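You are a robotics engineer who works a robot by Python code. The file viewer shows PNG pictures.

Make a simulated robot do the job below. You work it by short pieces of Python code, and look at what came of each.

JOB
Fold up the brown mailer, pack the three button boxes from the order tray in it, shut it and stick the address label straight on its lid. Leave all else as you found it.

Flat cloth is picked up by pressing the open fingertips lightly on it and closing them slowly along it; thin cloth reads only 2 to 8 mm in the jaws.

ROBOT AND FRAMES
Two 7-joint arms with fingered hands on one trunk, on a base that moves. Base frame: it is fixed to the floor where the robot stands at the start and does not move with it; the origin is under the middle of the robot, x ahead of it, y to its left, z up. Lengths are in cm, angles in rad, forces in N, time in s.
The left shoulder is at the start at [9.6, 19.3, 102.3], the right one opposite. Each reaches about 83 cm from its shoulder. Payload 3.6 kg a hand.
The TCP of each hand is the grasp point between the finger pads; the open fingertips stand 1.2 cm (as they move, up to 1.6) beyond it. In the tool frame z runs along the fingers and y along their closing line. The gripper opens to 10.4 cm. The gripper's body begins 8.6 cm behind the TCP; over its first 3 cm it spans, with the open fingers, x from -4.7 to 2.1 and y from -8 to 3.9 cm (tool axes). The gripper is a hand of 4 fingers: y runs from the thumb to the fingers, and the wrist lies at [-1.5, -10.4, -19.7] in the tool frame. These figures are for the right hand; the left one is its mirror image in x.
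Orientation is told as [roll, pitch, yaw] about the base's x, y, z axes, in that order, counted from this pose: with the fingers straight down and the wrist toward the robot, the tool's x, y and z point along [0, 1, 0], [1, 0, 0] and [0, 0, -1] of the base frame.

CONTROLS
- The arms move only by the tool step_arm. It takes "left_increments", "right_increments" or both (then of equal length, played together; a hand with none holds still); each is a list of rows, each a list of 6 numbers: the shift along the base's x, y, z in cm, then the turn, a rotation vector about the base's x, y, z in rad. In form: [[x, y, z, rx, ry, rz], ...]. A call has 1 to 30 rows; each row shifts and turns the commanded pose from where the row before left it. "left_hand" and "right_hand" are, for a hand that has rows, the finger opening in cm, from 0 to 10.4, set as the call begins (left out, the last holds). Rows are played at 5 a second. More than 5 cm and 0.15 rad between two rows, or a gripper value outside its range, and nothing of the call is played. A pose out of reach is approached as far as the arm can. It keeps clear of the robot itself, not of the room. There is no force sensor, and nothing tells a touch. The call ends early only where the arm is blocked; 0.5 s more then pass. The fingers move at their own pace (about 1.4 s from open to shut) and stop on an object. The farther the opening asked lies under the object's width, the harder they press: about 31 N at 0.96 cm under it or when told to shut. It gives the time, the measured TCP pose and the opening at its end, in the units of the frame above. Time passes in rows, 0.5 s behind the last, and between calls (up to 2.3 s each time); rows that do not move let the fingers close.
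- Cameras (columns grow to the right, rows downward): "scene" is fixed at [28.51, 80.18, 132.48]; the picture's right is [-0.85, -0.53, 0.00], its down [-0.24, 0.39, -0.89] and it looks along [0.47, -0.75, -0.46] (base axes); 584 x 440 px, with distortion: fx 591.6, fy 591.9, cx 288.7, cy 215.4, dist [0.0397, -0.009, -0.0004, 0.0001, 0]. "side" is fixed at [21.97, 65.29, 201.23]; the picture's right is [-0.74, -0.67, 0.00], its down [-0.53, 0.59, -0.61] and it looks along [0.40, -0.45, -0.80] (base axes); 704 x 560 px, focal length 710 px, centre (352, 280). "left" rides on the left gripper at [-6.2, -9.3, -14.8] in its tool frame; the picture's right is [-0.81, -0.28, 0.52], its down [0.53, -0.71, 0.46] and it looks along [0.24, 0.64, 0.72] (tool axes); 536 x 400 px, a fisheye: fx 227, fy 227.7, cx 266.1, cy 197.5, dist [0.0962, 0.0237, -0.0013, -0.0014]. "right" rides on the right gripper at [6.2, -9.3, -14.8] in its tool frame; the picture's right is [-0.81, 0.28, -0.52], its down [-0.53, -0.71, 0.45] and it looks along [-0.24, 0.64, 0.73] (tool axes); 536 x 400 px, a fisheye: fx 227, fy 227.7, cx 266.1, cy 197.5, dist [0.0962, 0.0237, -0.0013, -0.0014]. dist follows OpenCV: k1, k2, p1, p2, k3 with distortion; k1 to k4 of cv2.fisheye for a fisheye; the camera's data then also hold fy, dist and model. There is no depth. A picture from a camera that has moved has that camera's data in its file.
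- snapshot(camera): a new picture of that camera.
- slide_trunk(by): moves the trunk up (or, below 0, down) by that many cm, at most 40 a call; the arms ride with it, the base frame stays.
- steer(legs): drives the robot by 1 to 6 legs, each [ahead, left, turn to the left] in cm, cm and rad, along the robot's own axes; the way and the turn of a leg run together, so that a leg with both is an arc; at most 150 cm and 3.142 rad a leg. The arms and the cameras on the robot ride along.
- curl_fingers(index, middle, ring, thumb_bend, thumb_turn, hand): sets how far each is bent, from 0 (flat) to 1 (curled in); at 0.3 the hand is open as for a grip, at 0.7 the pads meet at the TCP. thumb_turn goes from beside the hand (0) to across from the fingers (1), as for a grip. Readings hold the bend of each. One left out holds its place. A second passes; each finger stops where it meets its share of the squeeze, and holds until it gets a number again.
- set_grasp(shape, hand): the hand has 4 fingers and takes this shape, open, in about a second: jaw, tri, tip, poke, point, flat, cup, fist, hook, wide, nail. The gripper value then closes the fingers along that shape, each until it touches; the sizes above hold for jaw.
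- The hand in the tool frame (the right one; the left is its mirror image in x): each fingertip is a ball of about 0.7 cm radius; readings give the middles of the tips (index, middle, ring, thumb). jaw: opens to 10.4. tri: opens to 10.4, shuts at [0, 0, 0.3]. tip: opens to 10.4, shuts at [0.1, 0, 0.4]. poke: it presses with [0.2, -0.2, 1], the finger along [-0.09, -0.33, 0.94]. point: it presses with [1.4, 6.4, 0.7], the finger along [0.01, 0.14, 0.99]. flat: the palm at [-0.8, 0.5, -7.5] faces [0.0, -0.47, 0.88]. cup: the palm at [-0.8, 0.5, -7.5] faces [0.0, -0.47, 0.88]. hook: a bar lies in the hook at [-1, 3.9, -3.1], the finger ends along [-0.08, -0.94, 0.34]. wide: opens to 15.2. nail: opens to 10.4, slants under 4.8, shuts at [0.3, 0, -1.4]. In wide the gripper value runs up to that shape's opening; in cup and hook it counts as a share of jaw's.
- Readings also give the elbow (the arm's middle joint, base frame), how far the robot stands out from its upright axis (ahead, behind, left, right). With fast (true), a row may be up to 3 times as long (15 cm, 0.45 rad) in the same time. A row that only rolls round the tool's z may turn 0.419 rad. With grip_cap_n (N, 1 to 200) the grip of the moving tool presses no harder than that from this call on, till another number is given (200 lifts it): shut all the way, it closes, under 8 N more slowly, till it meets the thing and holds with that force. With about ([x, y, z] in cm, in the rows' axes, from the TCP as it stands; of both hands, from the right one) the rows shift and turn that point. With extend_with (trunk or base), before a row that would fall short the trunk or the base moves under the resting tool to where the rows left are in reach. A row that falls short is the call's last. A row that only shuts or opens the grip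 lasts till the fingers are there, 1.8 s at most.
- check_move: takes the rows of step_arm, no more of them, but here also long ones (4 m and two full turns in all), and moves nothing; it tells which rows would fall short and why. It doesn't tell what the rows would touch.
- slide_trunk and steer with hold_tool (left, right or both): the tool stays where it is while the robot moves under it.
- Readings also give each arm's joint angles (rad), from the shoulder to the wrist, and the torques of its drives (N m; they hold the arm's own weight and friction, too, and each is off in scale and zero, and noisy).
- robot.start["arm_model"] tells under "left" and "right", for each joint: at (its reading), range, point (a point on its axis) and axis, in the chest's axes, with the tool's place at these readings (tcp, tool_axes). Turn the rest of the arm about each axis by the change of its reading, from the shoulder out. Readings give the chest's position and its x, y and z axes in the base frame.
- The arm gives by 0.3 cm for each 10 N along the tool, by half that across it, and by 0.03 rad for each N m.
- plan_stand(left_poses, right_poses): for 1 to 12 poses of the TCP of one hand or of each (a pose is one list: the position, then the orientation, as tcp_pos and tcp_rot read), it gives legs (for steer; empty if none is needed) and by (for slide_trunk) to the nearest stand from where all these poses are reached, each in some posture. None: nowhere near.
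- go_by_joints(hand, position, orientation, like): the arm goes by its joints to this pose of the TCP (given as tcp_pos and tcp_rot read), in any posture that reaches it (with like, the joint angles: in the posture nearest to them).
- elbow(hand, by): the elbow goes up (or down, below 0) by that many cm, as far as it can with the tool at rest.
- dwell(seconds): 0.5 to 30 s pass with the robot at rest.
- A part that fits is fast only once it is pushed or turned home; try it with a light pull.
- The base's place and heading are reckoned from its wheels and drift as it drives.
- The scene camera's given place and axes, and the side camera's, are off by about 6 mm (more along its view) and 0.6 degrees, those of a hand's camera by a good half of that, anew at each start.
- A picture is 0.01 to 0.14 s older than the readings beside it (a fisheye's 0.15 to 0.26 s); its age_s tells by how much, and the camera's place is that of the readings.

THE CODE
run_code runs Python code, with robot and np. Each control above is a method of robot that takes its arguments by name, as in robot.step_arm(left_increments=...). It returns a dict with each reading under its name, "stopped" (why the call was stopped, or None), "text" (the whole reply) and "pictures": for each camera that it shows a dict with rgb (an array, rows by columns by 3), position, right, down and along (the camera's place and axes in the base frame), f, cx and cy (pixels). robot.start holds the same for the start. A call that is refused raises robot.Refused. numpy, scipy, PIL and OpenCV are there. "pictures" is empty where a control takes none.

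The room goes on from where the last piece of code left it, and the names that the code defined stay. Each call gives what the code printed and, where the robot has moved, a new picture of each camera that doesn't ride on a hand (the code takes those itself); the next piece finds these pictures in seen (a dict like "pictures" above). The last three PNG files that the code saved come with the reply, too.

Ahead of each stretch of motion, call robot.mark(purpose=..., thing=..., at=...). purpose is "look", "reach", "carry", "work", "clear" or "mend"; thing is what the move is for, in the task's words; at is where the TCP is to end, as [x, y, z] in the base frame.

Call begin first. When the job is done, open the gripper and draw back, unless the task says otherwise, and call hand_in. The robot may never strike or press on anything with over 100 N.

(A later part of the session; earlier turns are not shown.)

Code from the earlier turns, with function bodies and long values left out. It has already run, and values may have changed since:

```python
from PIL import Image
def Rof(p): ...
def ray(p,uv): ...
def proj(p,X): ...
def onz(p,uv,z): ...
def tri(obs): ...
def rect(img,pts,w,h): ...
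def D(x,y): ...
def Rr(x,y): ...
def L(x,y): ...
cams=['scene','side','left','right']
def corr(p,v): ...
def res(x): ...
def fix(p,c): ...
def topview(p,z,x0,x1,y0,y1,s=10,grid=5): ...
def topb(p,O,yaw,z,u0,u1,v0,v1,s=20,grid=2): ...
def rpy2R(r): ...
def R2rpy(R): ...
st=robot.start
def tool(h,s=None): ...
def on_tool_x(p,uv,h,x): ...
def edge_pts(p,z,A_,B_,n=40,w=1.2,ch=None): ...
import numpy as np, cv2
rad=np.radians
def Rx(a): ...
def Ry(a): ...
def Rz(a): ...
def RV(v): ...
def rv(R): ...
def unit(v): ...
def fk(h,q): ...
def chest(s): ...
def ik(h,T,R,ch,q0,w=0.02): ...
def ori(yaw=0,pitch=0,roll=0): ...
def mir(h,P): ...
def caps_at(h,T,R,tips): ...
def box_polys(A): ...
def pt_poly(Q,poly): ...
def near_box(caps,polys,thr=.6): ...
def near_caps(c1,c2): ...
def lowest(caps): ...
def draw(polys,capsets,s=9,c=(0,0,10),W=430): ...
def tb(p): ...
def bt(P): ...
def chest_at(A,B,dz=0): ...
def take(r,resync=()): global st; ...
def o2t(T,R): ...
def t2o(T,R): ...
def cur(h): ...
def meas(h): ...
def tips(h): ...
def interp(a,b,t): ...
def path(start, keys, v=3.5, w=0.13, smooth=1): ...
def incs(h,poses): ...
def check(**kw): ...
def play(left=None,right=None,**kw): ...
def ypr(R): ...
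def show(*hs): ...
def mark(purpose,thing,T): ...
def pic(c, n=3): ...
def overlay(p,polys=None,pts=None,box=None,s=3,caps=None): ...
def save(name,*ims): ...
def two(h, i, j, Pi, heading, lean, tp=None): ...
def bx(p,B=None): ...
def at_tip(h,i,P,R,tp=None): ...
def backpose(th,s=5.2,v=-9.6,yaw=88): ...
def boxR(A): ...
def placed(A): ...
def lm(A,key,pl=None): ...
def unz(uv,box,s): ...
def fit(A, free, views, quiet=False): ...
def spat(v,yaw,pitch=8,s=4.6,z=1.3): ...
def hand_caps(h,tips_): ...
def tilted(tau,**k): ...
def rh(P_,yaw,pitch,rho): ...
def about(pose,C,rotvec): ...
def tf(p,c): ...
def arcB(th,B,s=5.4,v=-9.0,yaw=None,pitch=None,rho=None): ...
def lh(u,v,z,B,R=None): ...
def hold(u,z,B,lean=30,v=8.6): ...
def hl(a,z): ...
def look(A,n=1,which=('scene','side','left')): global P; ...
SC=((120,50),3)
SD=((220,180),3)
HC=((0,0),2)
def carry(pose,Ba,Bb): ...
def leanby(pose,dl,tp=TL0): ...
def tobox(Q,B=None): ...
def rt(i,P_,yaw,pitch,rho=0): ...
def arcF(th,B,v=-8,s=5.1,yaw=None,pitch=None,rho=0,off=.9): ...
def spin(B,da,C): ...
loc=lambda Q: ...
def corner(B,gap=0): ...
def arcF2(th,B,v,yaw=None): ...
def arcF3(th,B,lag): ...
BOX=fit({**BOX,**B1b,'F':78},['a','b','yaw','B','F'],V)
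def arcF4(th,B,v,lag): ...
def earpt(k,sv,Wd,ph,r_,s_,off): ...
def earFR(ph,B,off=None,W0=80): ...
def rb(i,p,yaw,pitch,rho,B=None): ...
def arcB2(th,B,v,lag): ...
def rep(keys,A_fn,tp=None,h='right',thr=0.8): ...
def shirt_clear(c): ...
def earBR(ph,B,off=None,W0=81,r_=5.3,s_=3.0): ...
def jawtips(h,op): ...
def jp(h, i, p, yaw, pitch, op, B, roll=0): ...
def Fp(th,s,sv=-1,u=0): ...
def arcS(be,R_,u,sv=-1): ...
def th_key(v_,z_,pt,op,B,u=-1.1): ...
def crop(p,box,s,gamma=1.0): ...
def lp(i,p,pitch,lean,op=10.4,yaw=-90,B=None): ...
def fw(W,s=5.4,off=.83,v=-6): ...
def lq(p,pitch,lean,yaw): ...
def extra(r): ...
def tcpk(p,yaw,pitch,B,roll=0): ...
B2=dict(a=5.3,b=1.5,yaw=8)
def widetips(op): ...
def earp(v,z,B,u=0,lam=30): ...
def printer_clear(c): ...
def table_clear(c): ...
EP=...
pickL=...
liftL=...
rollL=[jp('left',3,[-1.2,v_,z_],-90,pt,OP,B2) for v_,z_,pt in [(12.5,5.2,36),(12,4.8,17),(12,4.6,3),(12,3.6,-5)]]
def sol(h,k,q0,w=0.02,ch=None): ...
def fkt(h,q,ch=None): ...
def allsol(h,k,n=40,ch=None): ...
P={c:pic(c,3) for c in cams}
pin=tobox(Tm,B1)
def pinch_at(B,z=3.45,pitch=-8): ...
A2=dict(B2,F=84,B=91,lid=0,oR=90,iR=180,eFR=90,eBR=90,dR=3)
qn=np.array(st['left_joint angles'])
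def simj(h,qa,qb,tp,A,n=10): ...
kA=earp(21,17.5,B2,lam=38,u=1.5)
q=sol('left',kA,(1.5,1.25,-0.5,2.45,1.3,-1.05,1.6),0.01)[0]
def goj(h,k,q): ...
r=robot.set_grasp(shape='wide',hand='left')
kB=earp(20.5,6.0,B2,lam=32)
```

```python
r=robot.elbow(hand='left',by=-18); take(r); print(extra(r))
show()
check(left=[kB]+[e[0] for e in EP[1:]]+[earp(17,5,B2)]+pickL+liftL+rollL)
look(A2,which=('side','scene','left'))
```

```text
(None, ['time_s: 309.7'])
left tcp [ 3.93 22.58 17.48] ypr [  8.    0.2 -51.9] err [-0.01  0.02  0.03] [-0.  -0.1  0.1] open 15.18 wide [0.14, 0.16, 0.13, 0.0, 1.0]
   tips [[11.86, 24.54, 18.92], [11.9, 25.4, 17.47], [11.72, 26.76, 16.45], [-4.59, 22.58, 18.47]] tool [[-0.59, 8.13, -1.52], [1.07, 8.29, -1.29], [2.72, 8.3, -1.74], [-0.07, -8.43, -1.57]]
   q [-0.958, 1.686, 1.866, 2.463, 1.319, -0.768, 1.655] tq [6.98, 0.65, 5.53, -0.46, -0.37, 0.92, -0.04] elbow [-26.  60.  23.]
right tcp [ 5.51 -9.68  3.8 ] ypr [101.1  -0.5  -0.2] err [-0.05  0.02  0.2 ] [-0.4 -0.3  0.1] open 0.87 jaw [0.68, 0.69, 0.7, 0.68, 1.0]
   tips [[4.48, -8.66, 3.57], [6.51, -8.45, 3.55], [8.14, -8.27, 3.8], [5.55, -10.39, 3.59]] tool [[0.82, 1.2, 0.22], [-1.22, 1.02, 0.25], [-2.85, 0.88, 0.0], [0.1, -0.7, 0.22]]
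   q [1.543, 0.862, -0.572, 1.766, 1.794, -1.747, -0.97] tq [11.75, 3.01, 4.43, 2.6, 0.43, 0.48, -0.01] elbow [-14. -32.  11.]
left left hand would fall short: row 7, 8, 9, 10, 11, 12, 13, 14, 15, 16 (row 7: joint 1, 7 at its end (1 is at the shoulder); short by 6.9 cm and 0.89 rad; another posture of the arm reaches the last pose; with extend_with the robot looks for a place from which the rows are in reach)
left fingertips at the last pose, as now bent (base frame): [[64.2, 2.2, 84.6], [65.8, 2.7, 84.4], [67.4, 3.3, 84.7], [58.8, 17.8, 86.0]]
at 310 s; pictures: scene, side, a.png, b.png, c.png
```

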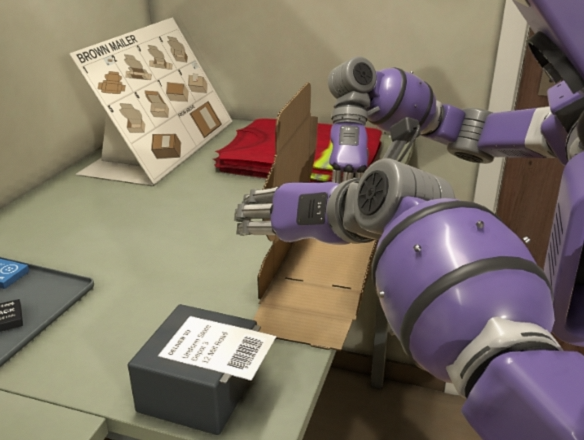

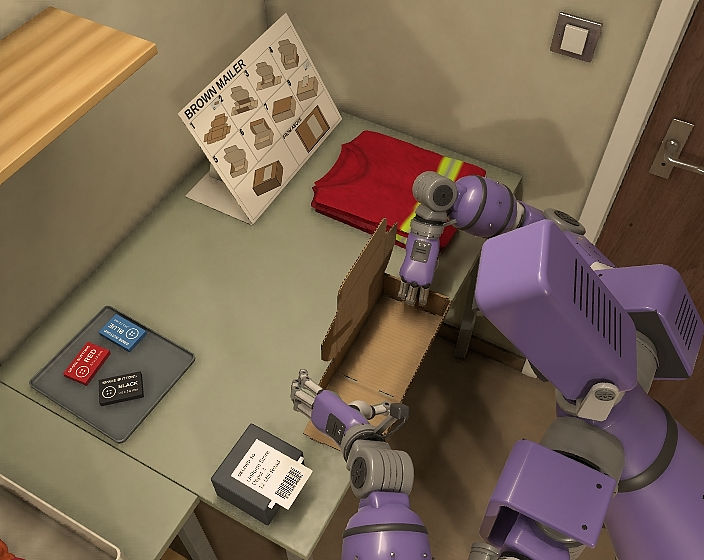

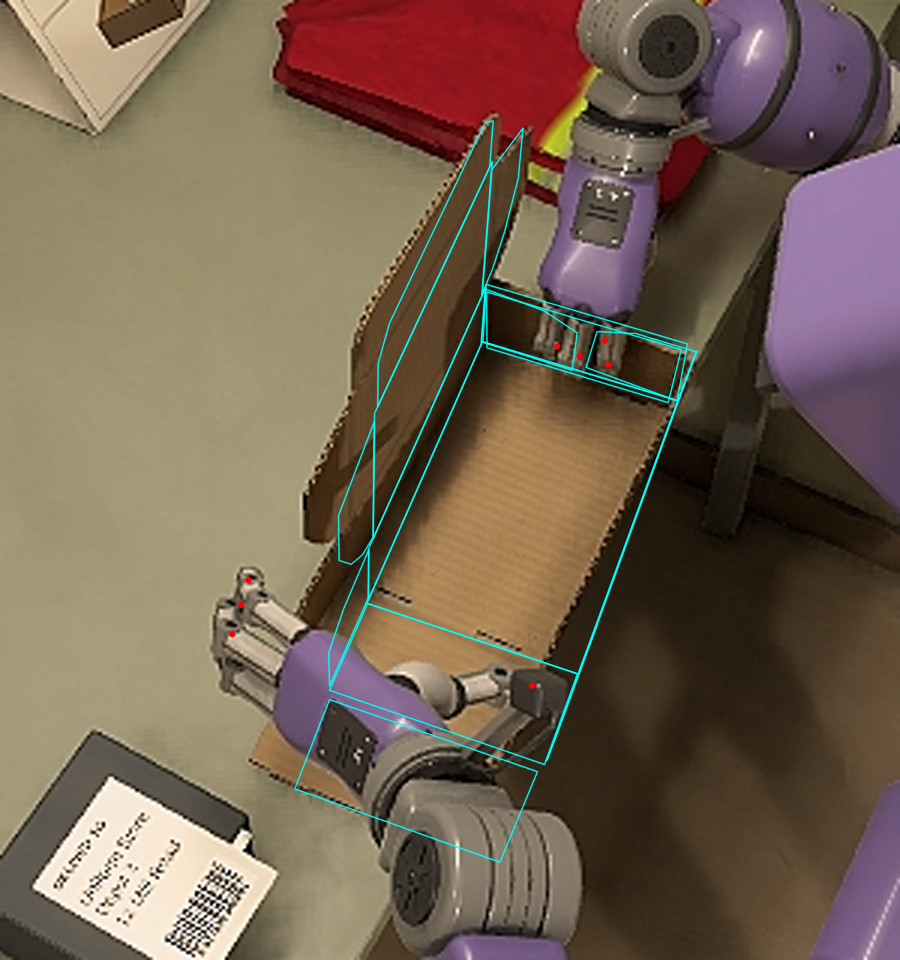

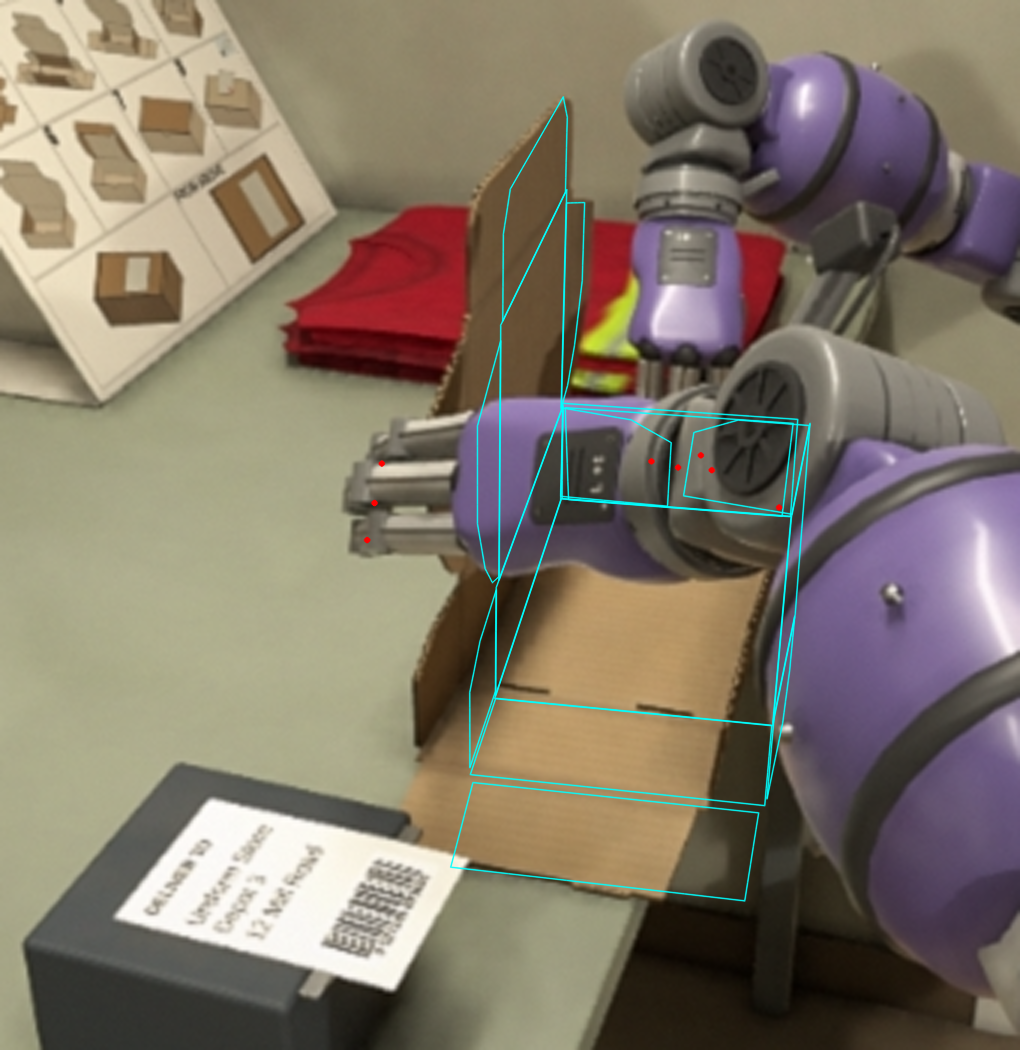

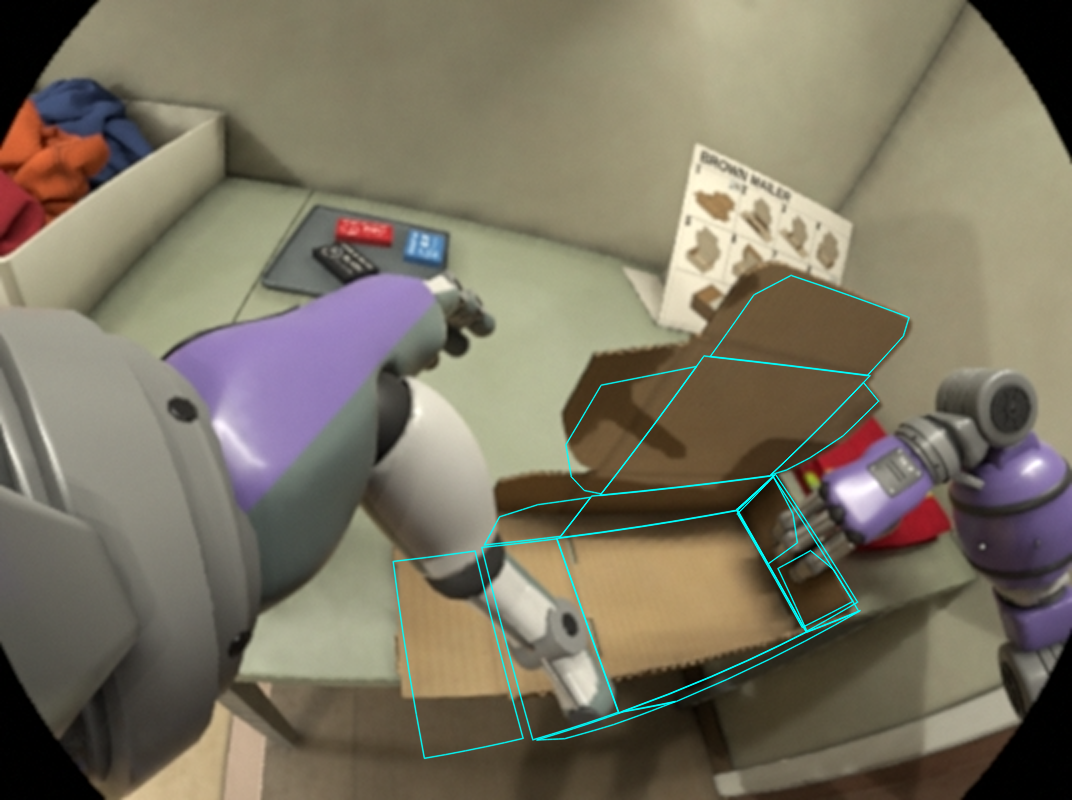

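```python
Bm=dict(a=6.35,b=1.5,yaw=2.3)
kB=earp(20.3,6.0,Bm,lam=32)
T0,R0=cur('right'); kp=(T0+[0,0,-1.2],R0)
pL=path(cur('left'),[kB],v=2.2,smooth=1)
pR=path(cur('right'),[kp],v=0.5,smooth=0); pR=pR+[kp]*(len(pL)-len(pR))
c=caps_at('left',kB[0],kB[1],st['left_fingertips']); print(printer_clear(c),near_box(c,placed(dict(A2,**Bm)),3))
check(left=pL)
mark('reach','left ears of the mailer',earp(16,3.5,Bm)[0])
r=play(left=pL,right=pR)
show()
look(dict(A2,**Bm),which=('side','scene','left'))
```

```text
(0.3, 'palm') {}
left every row is in reach
left fingertips at the last pose, as now bent (base frame): [[69.4, 25.2, 87.5], [69.3, 26.0, 86.0], [69.0, 27.2, 84.7], [53.3, 21.2, 87.0]]
left tcp [ 5.4  21.83  6.08] ypr [  2.4  -0.3 -58.2] err [-0.14  0.05  0.08] [-0.2  0.3  0.1] open 15.18 wide [0.14, 0.16, 0.13, 0.0, 1.0]
   tips [[13.49, 23.15, 7.34], [13.61, 23.84, 5.8], [13.56, 25.09, 4.64], [-3.08, 22.77, 7.02]] tool [[-0.59, 8.13, -1.52], [1.07, 8.29, -1.29], [2.72, 8.3, -1.74], [-0.07, -8.43, -1.57]]
   q [-0.915, 1.733, 1.262, 2.323, 0.887, -0.258, 1.745] tq [7.39, 0.66, 6.31, 1.33, -0.21, 0.77, -0.06] elbow [-25.  60.  22.]
right tcp [ 5.47 -9.86  3.6 ] ypr [101.2  -0.3  -0.7] err [-0.09 -0.15  1.2 ] [-0.1 -0.8  0.2] open 0.95 jaw [0.68, 0.69, 0.7, 0.68, 1.0]
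   tips [[4.86, -8.77, 3.43], [6.32, -8.66, 3.28], [8.01, -8.52, 3.7], [5.48, -10.61, 3.48]] tool [[0.39, 1.19, 0.16], [-1.06, 1.01, 0.33], [-2.75, 0.82, -0.07], [0.14, -0.74, 0.12]]
   q [1.525, 0.866, -0.578, 1.761, 1.787, -1.731, -0.995] tq [5.48, 1.91, -0.9, 2.02, -0.67, -0.04, 0.04] elbow [-14. -32.  11.]
at 312 s; pictures: scene, side, a.png, b.png, c.png
```

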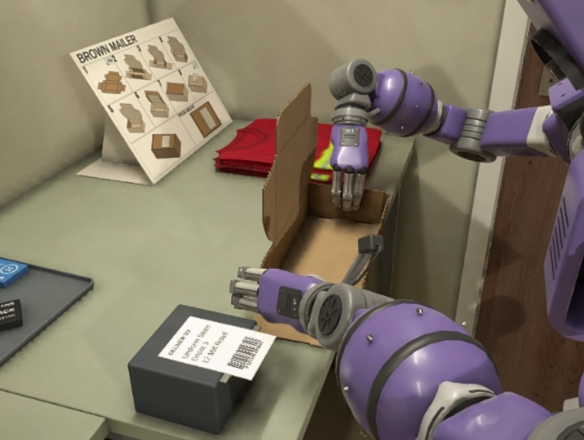

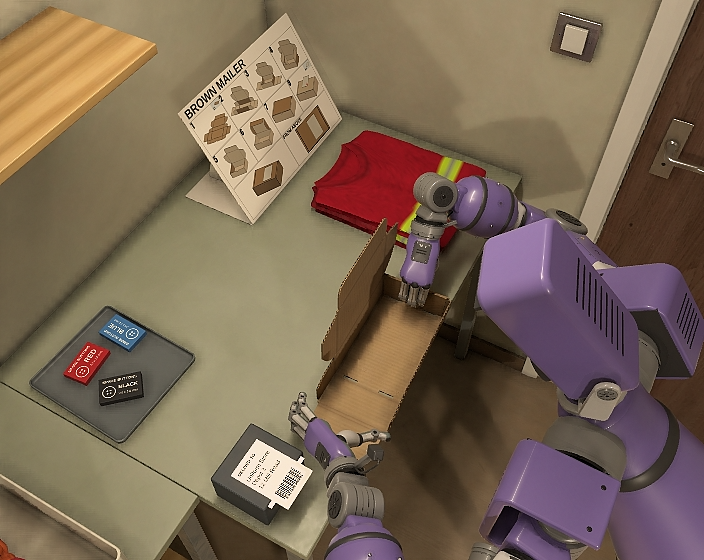

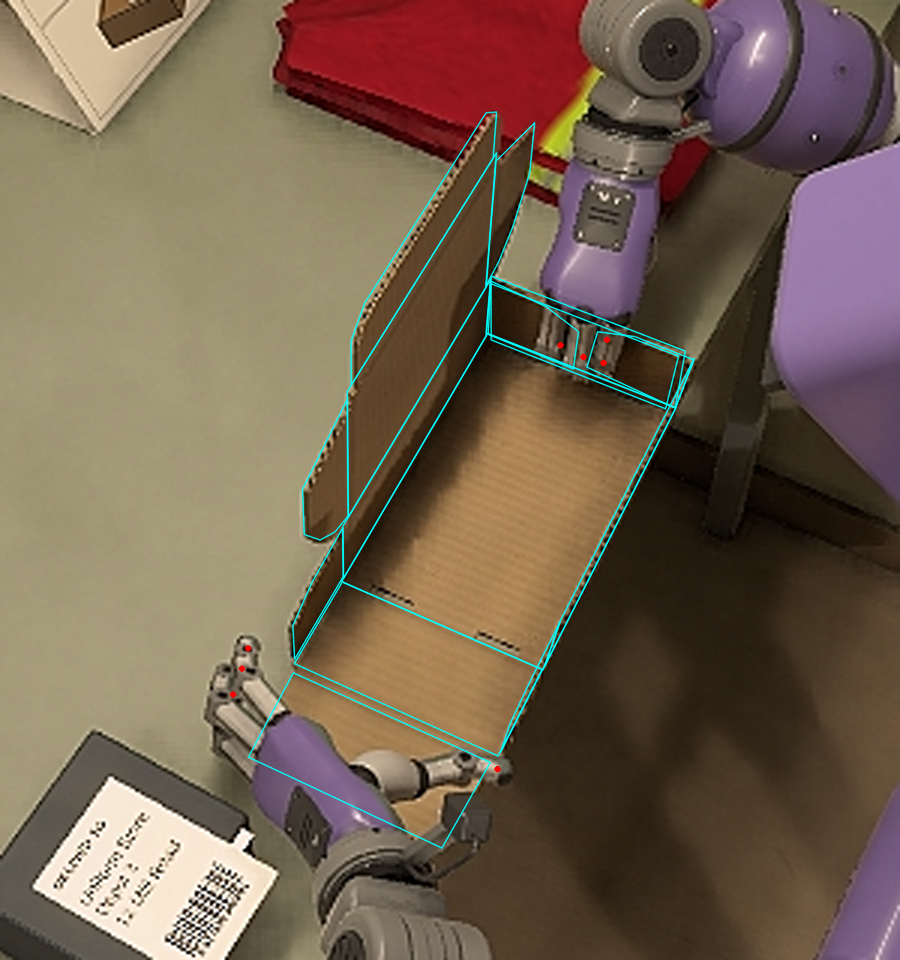

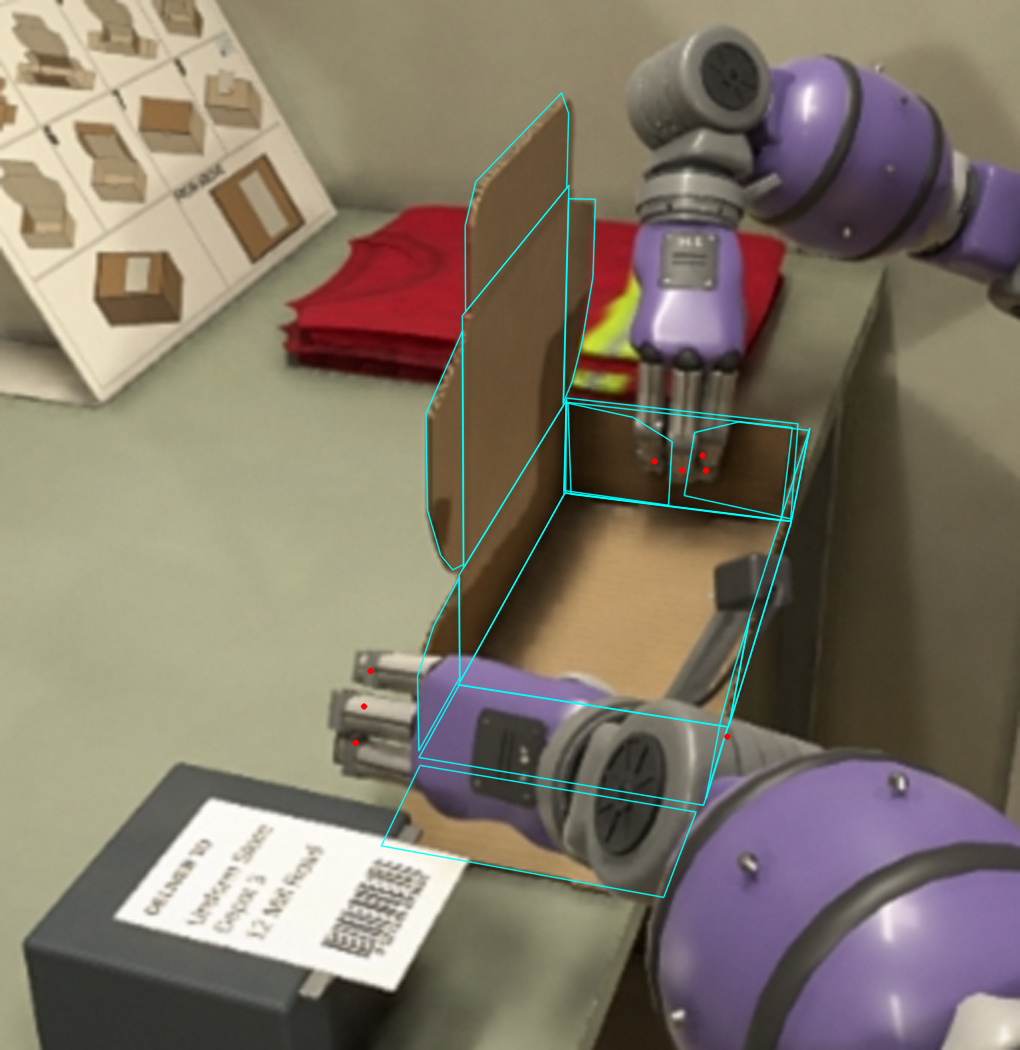

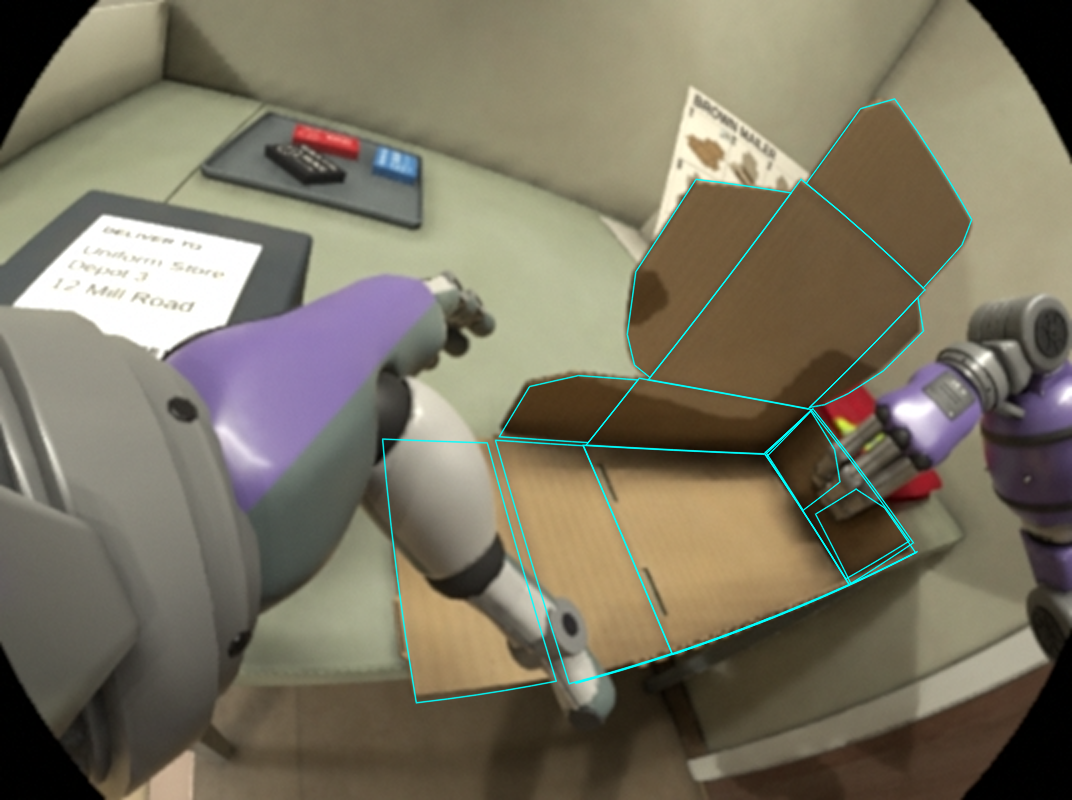

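```python
def about_pinch(yaw):
    p0=bx(pin,Bm); B=dict(a=0,b=0,yaw=yaw); d=p0-bx(pin,B); return dict(a=d[0],b=d[1],yaw=yaw)
B3=about_pinch(9.0); print(B3)
pA=path(cur('left'),[earp(17.5,4.0,Bm,lam=30)+(1.6,),earp(15.6,3.5,Bm,lam=29)+(1.0,)],smooth=0)
ksL=[earp(15.5,3.55,Bm,lam=29)+(0.05,),earp(15.2,3.6,about_pinch(4.5),lam=29)+(0.5,),earp(14.3,3.65,B3,lam=29)+(0.8,),earp(11.5,3.7,B3,lam=29)+(1.0,),earp(8.5,3.7,B3,lam=29)+(1.0,),earp(7.0,3.7,B3,lam=29)+(0.6,)]
pB=path(pA[-1],ksL,smooth=0); print(len(pA),len(pB))
check(left=pA+pB[:24])
mark('work','left ears of the mailer',pB[-1][0])
r=play(left=pA)
T0,R0=cur('right'); Rn=Rz(rad(3))@R0
up=(T0+[0,0,1.05],R0); rot=(T0+[0,0,1.05],Rn); dn=(T0,Rn)
pR=[(T0+[0,0,.5],R0),up]+path(up,[rot],w=0.01,smooth=0); pR=pR+[rot]*(len(pB)-len(pR)-3)+[(T0+[0,0,.5],Rn),dn,dn]
r=play(left=pB+[pB[-1]]*2,right=pR+[dn]*2,left_hand=5.2)
show(); print(np.round(tobox(tips('left'),B3),1))
look(dict(A2,**B3,eFL=143,eBL=143),which=('side','scene','left'))
```

```text
{'a': np.float64(5.0401425745621165), 'b': np.float64(1.5229914360178078), 'yaw': 9.0}
5 18
left every row is in reach
left fingertips at the last pose, as now bent (base frame): [[70.4, 12.8, 85.2], [70.3, 13.4, 83.6], [69.8, 14.5, 82.3], [54.9, 6.8, 84.7]]
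left tcp [3.77 8.41 3.8 ] ypr [  8.6  -0.1 -60.9] err [-0.18 -0.02  0.1 ] [ 0.1  0.1 -0.4] open 3.88 wide [0.6, 0.57, 0.54, 0.54, 1.0]
   tips [[5.99, 8.31, 4.09], [6.15, 9.05, 2.69], [6.26, 10.09, 1.45], [1.02, 7.75, 3.59]] tool [[-0.46, 2.18, 0.24], [1.1, 2.45, 0.3], [2.68, 2.72, 0.02], [0.07, -2.81, 0.32]]
   q [-0.997, 2.238, 1.171, 2.449, -0.061, -0.857, 2.808] tq [10.15, 0.54, 6.63, 1.2, -0.78, -0.08, 0.15] elbow [-11.  52.  20.]
right tcp [ 5.61 -9.77  3.47] ypr [103.9  -0.3  -0.7] err [ 0.05 -0.06  1.07] [-0.1 -0.7 -0.1] open 0.9 jaw [0.67, 0.7, 0.71, 0.68, 1.0]
   tips [[5.27, -8.54, 3.13], [6.5, -8.67, 3.26], [8.1, -8.67, 3.56], [5.48, -10.33, 3.39]] tool [[0.04, 1.28, 0.34], [-1.12, 0.85, 0.22], [-2.68, 0.47, -0.06], [0.27, -0.51, 0.08]]
   q [1.534, 0.852, -0.585, 1.742, 1.791, -1.758, -1.035] tq [5.44, 1.48, -0.57, 2.21, -0.38, -0.05, -0.07] elbow [-14. -31.  11.]
[[ 2.   6.6  4.1]
 [ 2.3  7.3  2.7]
 [ 2.5  8.3  1.4]
 [-3.   6.8  3.6]]
at 318 s; pictures: scene, side, a.png, b.png, c.png
```

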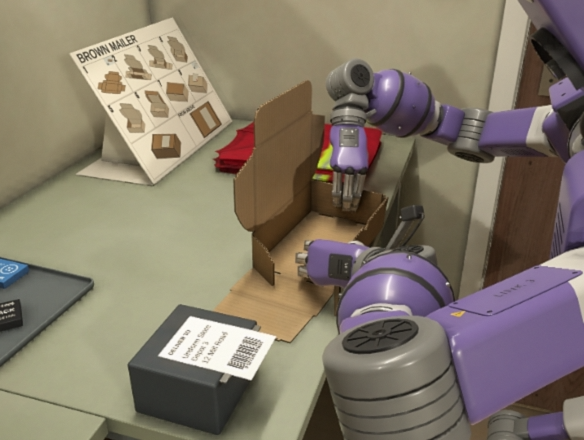

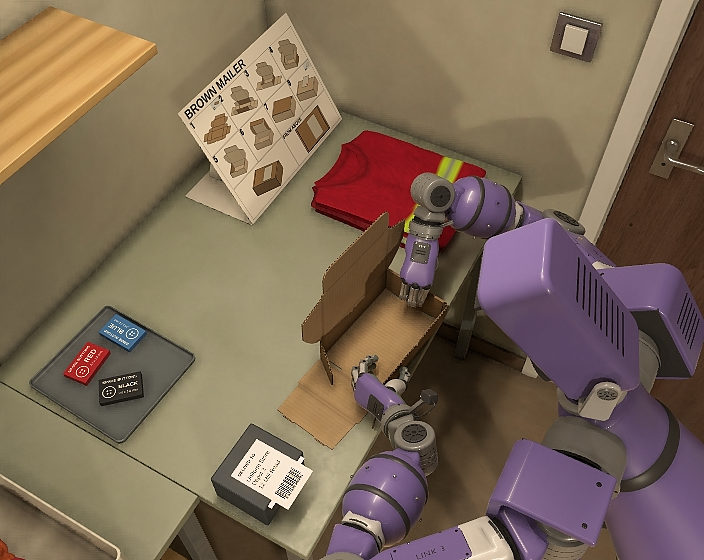

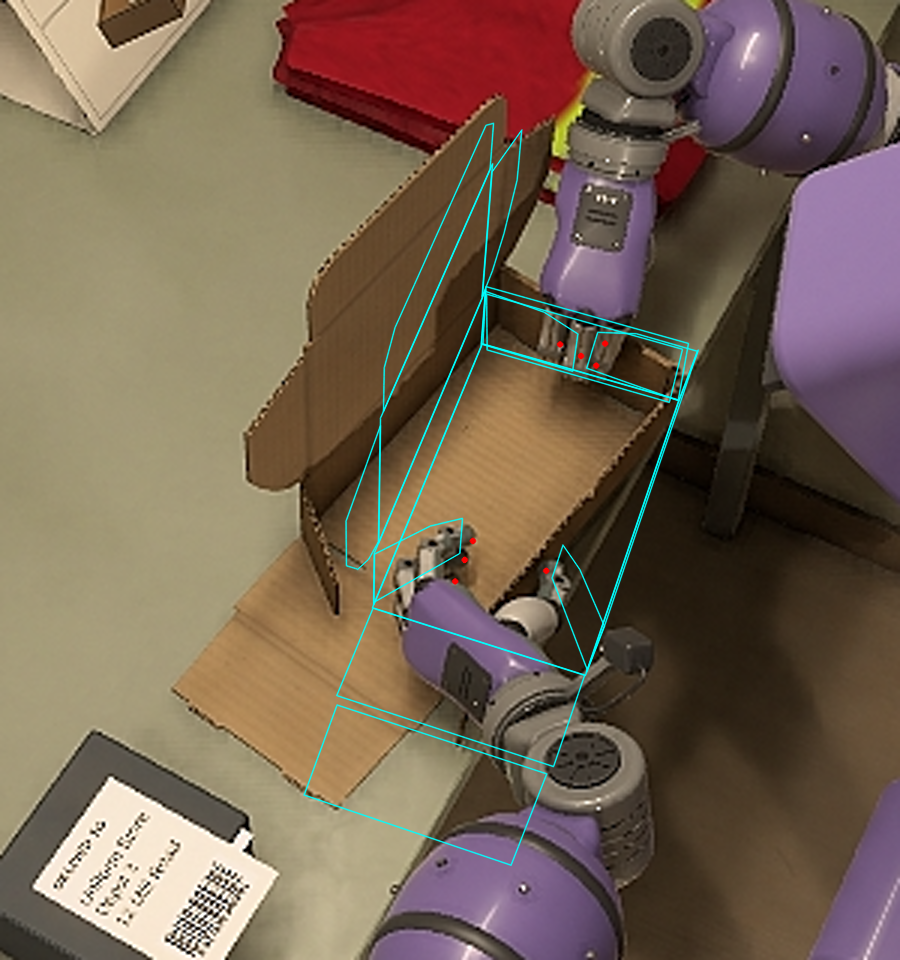

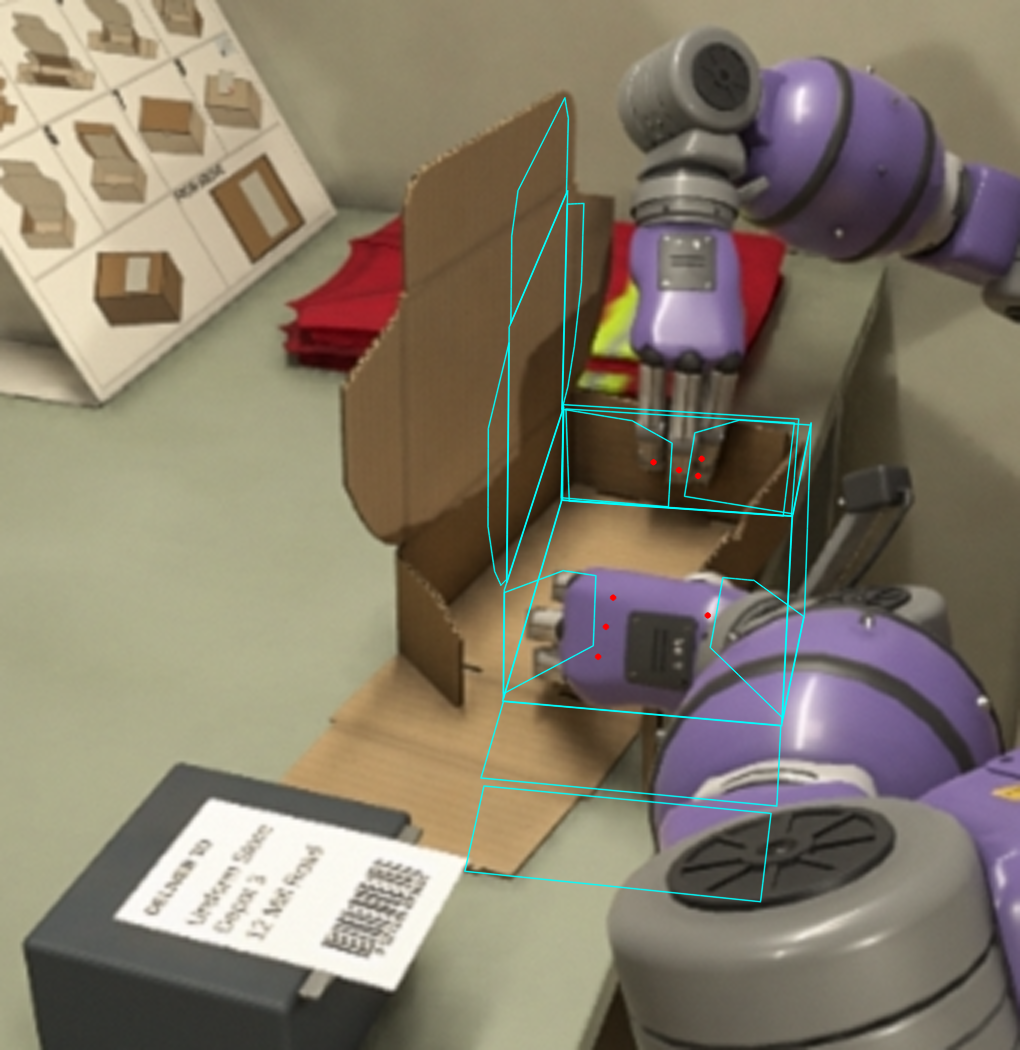

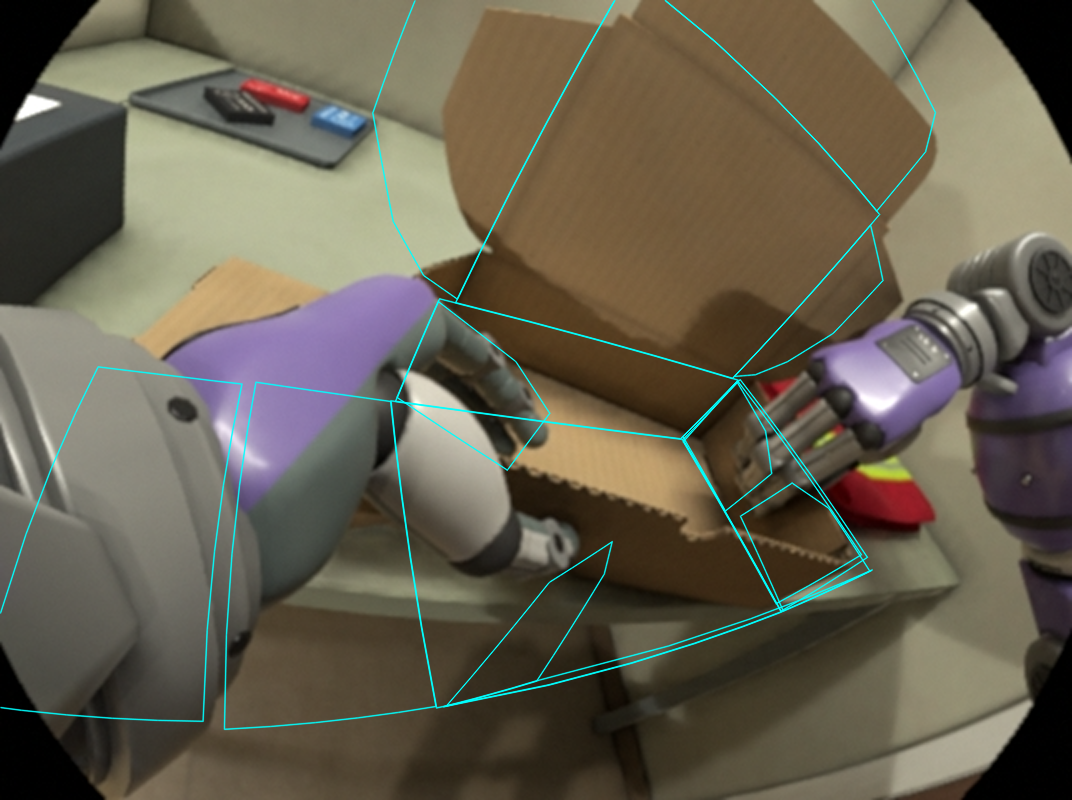

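```python
V=[(P['side'],*SD,[(('iL',2),(173,690)),(('iL',1),(338,808)),(('eBL',4),(337,613)),(('dL',2),(246,433)),(('B',2),(302,484)),(('B',1),(503,265)),(('dR',2),(553,119))]),
   (P['scene'],*SC,[(('iL',1),(513,879)),(('eBL',4),(461,706)),(('eBL',3),(462,637)),(('B',2),(400,548)),(('dL',2),(341,388)),(('dR',2),(613,197)),(('B',3),(400,652))]),
   (P['left'],*HC,[(('iL',2),(232,256)),(('dL',2),(487,10)),(('F',1),(862,565)),(('base',1),(692,436))])]
A=fit(dict(A2,a=7,b=1.3,yaw=-8,eBL=40),['a','b','yaw','B','F','eBL','lid','dL'],V)
BOX.update(A); B1={k:A[k] for k in('a','b','yaw')}
print(np.round(tobox(tips('left')),1),np.round(tobox(tips('right')),1))
c=caps_at('left',*meas('left'),st['left_fingertips'])
for e in [0,-20,-40,-60]: print(e,near_box(c,placed(dict(A,eFL=e)),0.8))
P={c:pic(c,2) for c in cams}
Image.fromarray(crop(P['side'],(270,330,460,480),6,0.7)).save('a.png')
Image.fromarray(crop(P['scene'],(210,200,440,360),5,0.7)).save('b.png')
save('c.png',overlay(P['right'],placed(A),tips('left'),None,2))
```

```text
{'a': 8.61, 'b': 1.22, 'yaw': -7.92, 'B': 92.8, 'F': 83.01, 'eBL': 58.8, 'lid': -1.74, 'dL': -0.37} res cm [0.1 0.1 0.2 0.1 0.2 0.3 0.3 0.2 0.3 0.2 0.1 0.1 0.2 0.1 0.3 0.4 0.5 1. ]
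[[-3.6  6.7  4.1]
 [-3.5  7.4  2.7]
 [-3.5  8.5  1.4]
 [-8.4  5.4  3.6]] [[ -2.  -10.1   3.1]
 [ -0.7 -10.1   3.3]
 [  0.9  -9.9   3.6]
 [ -1.5 -11.9   3.4]]
0 {('ring2', 'base'): 0.6, ('thumb1', 'F'): 0.6, ('thumb1', 'eFL'): 0.6, ('thumb2', 'F'): 0.0, ('palm', 'eFL'): -1.6}
-20 {('ring2', 'base'): 0.6, ('thumb1', 'F'): 0.6, ('thumb1', 'eFL'): 0.6, ('thumb2', 'F'): 0.0, ('palm', 'eFL'): -0.9, ('heel', 'eFL'): -0.2}
-40 {('ring2', 'base'): 0.6, ('thumb1', 'F'): 0.6, ('thumb1', 'eFL'): 0.3, ('thumb2', 'F'): 0.0, ('palm', 'eFL'): 0.3, ('heel', 'eFL'): -0.0}
-60 {('ring2', 'base'): 0.6, ('thumb1', 'F'): 0.6, ('thumb1', 'eFL'): -0.1, ('thumb2', 'F'): 0.0}
at 318 s; pictures: a.png, b.png, c.png
```

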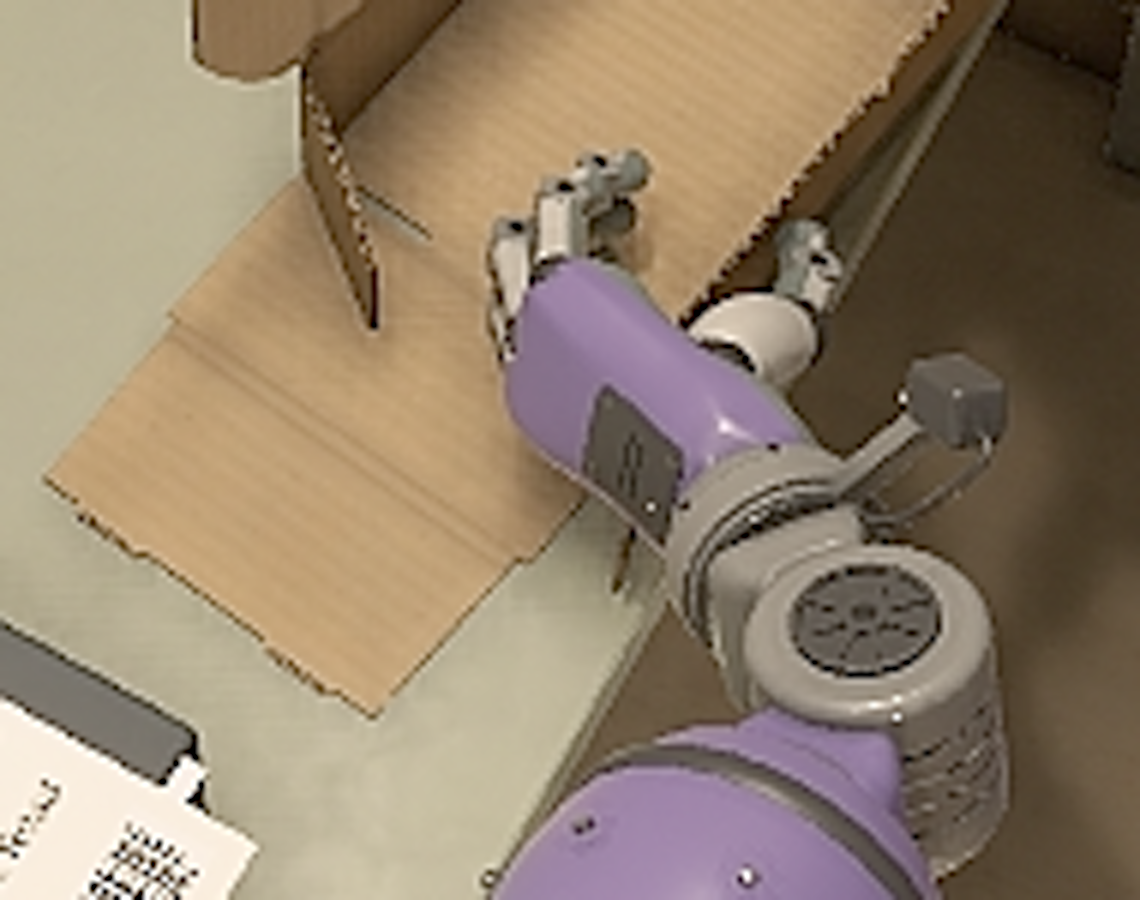

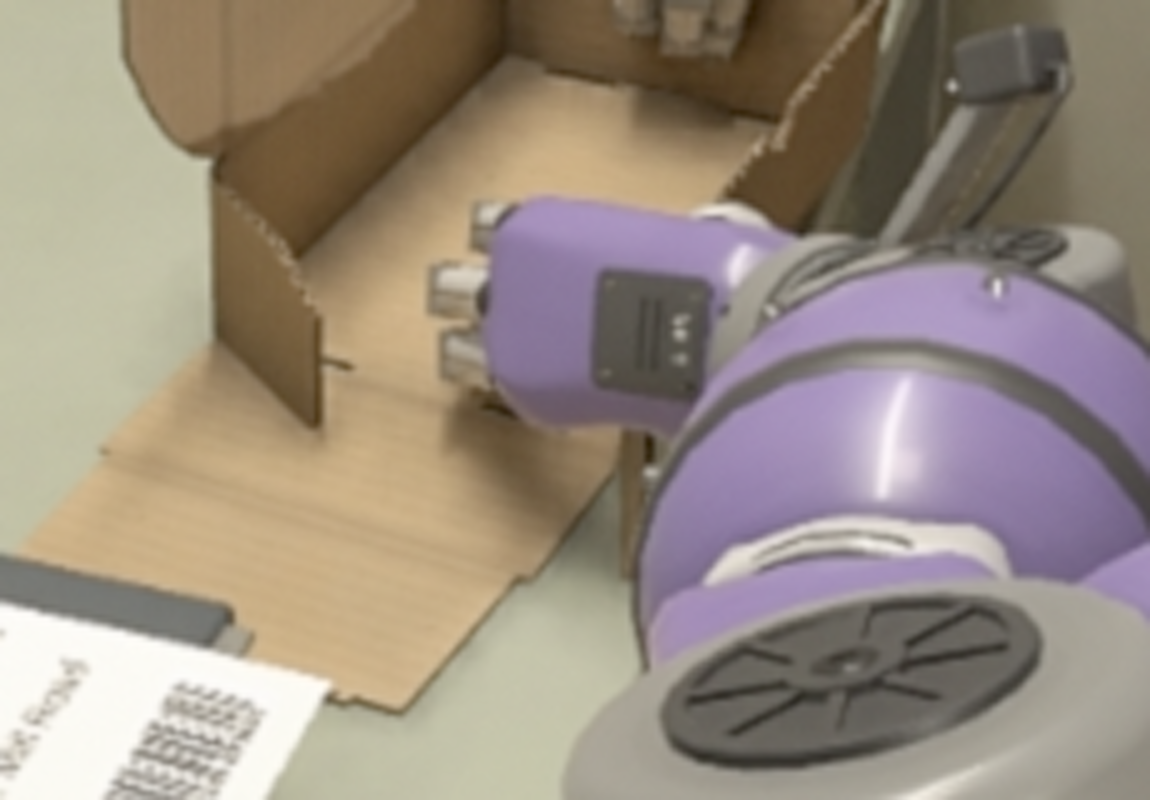

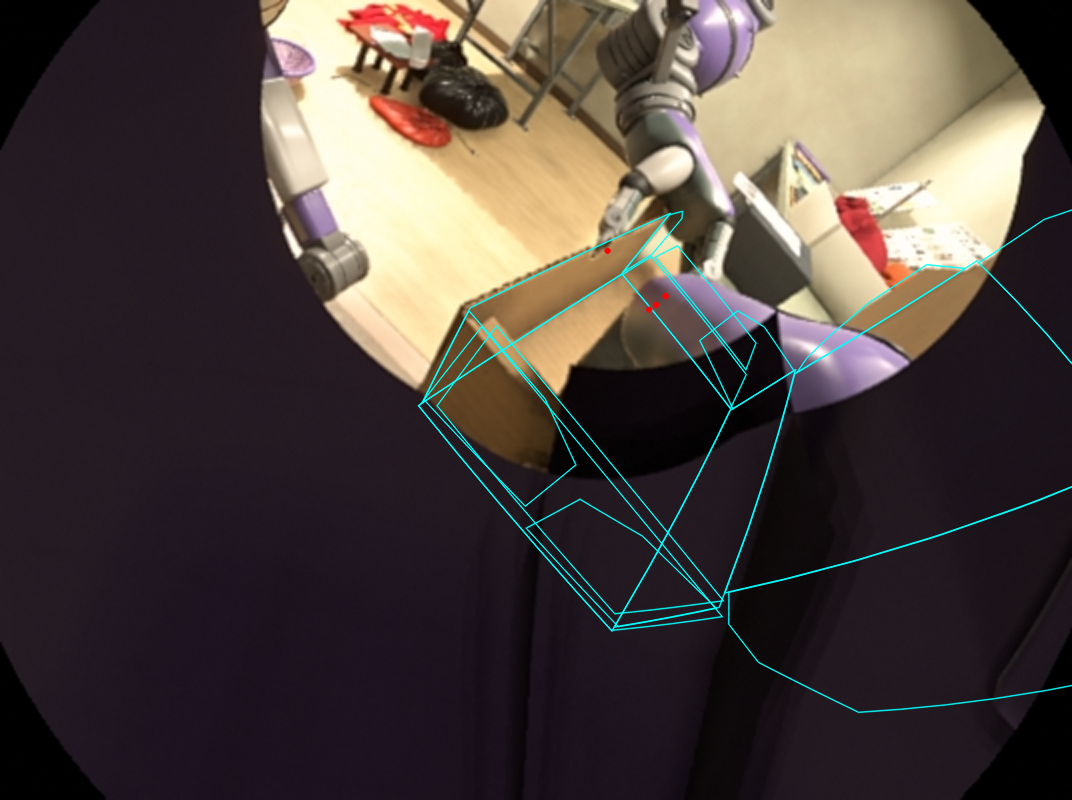

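```python
Bm=dict(B1); pin=tobox(meas('right')[0],Bm); print(pin)
B3=about_pinch(9.5); print(B3)
TLw=np.array(st['left_fingertips'])
def lw(p,B,yaw,lam,i=0,tp=None): return at_tip('left',i,bx(p,B),ori(yaw+B['yaw'],0,-(90-lam)),TLw if tp is None else tp)
for yw,lam in [(-15,55),(-25,50),(-25,65)]:
    Bs=[about_pinch(y) for y in (-8,0,9.5)]
    ks=[lw([-4.2,8.6,4.6],Bs[0],8,38),lw([-6.2,8.6,4.4],Bs[0],yw/2,lam),lw([-6.7,8.6,4.4],Bs[1],yw,lam),lw([-6.7,8.6,4.4],Bs[2],yw,lam)]
    print(yw,lam)
    for k,B in zip(ks,[Bs[0]]+Bs):
        c=caps_at('left',k[0],k[1],TLw); print('  ',np.round(tobox(k[0]+(k[1]@TLw.T).T,B),1).tolist(),near_box(c,placed(dict(BOX,**B,eFL=0)),0.5))
    check(left=ks)
```

```text
[ -1.45356082 -11.29633541   3.47210377]
{'a': np.float64(5.18297173070263), 'b': np.float64(1.6130217914479914), 'yaw': 9.5}
-15 55
   [[-4.2, 8.6, 4.6], [-4.1, 9.5, 3.3], [-4.0, 10.8, 2.3], [-9.2, 8.2, 4.1]] {}
   [[-6.2, 8.6, 4.4], [-5.8, 9.8, 3.5], [-5.3, 11.2, 2.8], [-11.1, 9.6, 4.0]] {}
   [[-6.7, 8.6, 4.4], [-6.1, 9.7, 3.5], [-5.5, 11.1, 2.8], [-11.4, 10.3, 4.0]] {('index2', 'F'): 0.2}
   [[-6.7, 8.6, 4.4], [-6.1, 9.7, 3.5], [-5.5, 11.1, 2.8], [-11.4, 10.3, 4.0]] {('index2', 'F'): 0.2}
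left left hand would fall short: row 4 (row 4: joint 4 at its end (1 is at the shoulder); short by 3.6 cm and 0.157 rad; the last pose is in reach with the trunk moved by 10.0 cm; with extend_with the robot looks for a place from which the rows are in reach)
left fingertips at the last pose, as now bent (base frame): [[57.5, 7.7, 84.6], [57.3, 9.1, 83.6], [57.2, 10.6, 83.0], [50.9, 7.4, 84.4]]
-25 50
   [[-4.2, 8.6, 4.6], [-4.1, 9.5, 3.3], [-4.0, 10.8, 2.3], [-9.2, 8.2, 4.1]] {}
   [[-6.2, 8.6, 4.4], [-5.7, 9.7, 3.4], [-5.1, 11.0, 2.6], [-11.0, 10.0, 4.0]] {}
   [[-6.7, 8.6, 4.4], [-6.0, 9.5, 3.4], [-5.1, 10.7, 2.6], [-11.1, 11.0, 4.0]] {('index2', 'F'): 0.2}
   [[-6.7, 8.6, 4.4], [-6.0, 9.5, 3.4], [-5.1, 10.7, 2.6], [-11.1, 11.0, 4.0]] {('index2', 'F'): 0.2}
left left hand would fall short: row 4 (row 4: joint 4 at its end (1 is at the shoulder); short by 1.5 cm and 0.07 rad; the last pose is in reach with the trunk moved by 10.0 cm; with extend_with the robot looks for a place from which the rows are in reach)
left fingertips at the last pose, as now bent (base frame): [[57.5, 7.5, 84.6], [57.5, 8.8, 83.5], [57.7, 10.3, 82.8], [50.9, 8.3, 84.3]]
-25 65
   [[-4.2, 8.6, 4.6], [-4.1, 9.5, 3.3], [-4.0, 10.8, 2.3], [-9.2, 8.2, 4.1]] {}
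   [[-6.2, 8.6, 4.4], [-5.6, 9.9, 3.7], [-5.0, 11.4, 3.3], [-11.0, 10.1, 4.1]] {}
   [[-6.7, 8.6, 4.4], [-5.9, 9.7, 3.7], [-5.0, 11.0, 3.3], [-11.0, 11.1, 4.1]] {('index2', 'F'): 0.2}
   [[-6.7, 8.6, 4.4], [-5.9, 9.7, 3.7], [-5.0, 11.0, 3.3], [-11.0, 11.1, 4.1]] {('index2', 'F'): 0.2}
left left hand would fall short: row 4 (row 4: joint 4 at its end (1 is at the shoulder); short by 2.3 cm and 0.105 rad; the last pose is in reach with the trunk moved by 10.0 cm; with extend_with the robot looks for a place from which the rows are in reach)
left fingertips at the last pose, as now bent (base frame): [[57.5, 7.5, 84.6], [57.5, 9.1, 83.9], [57.7, 10.7, 83.5], [50.9, 8.4, 84.4]]
at 318 s; pictures: scene, side
```

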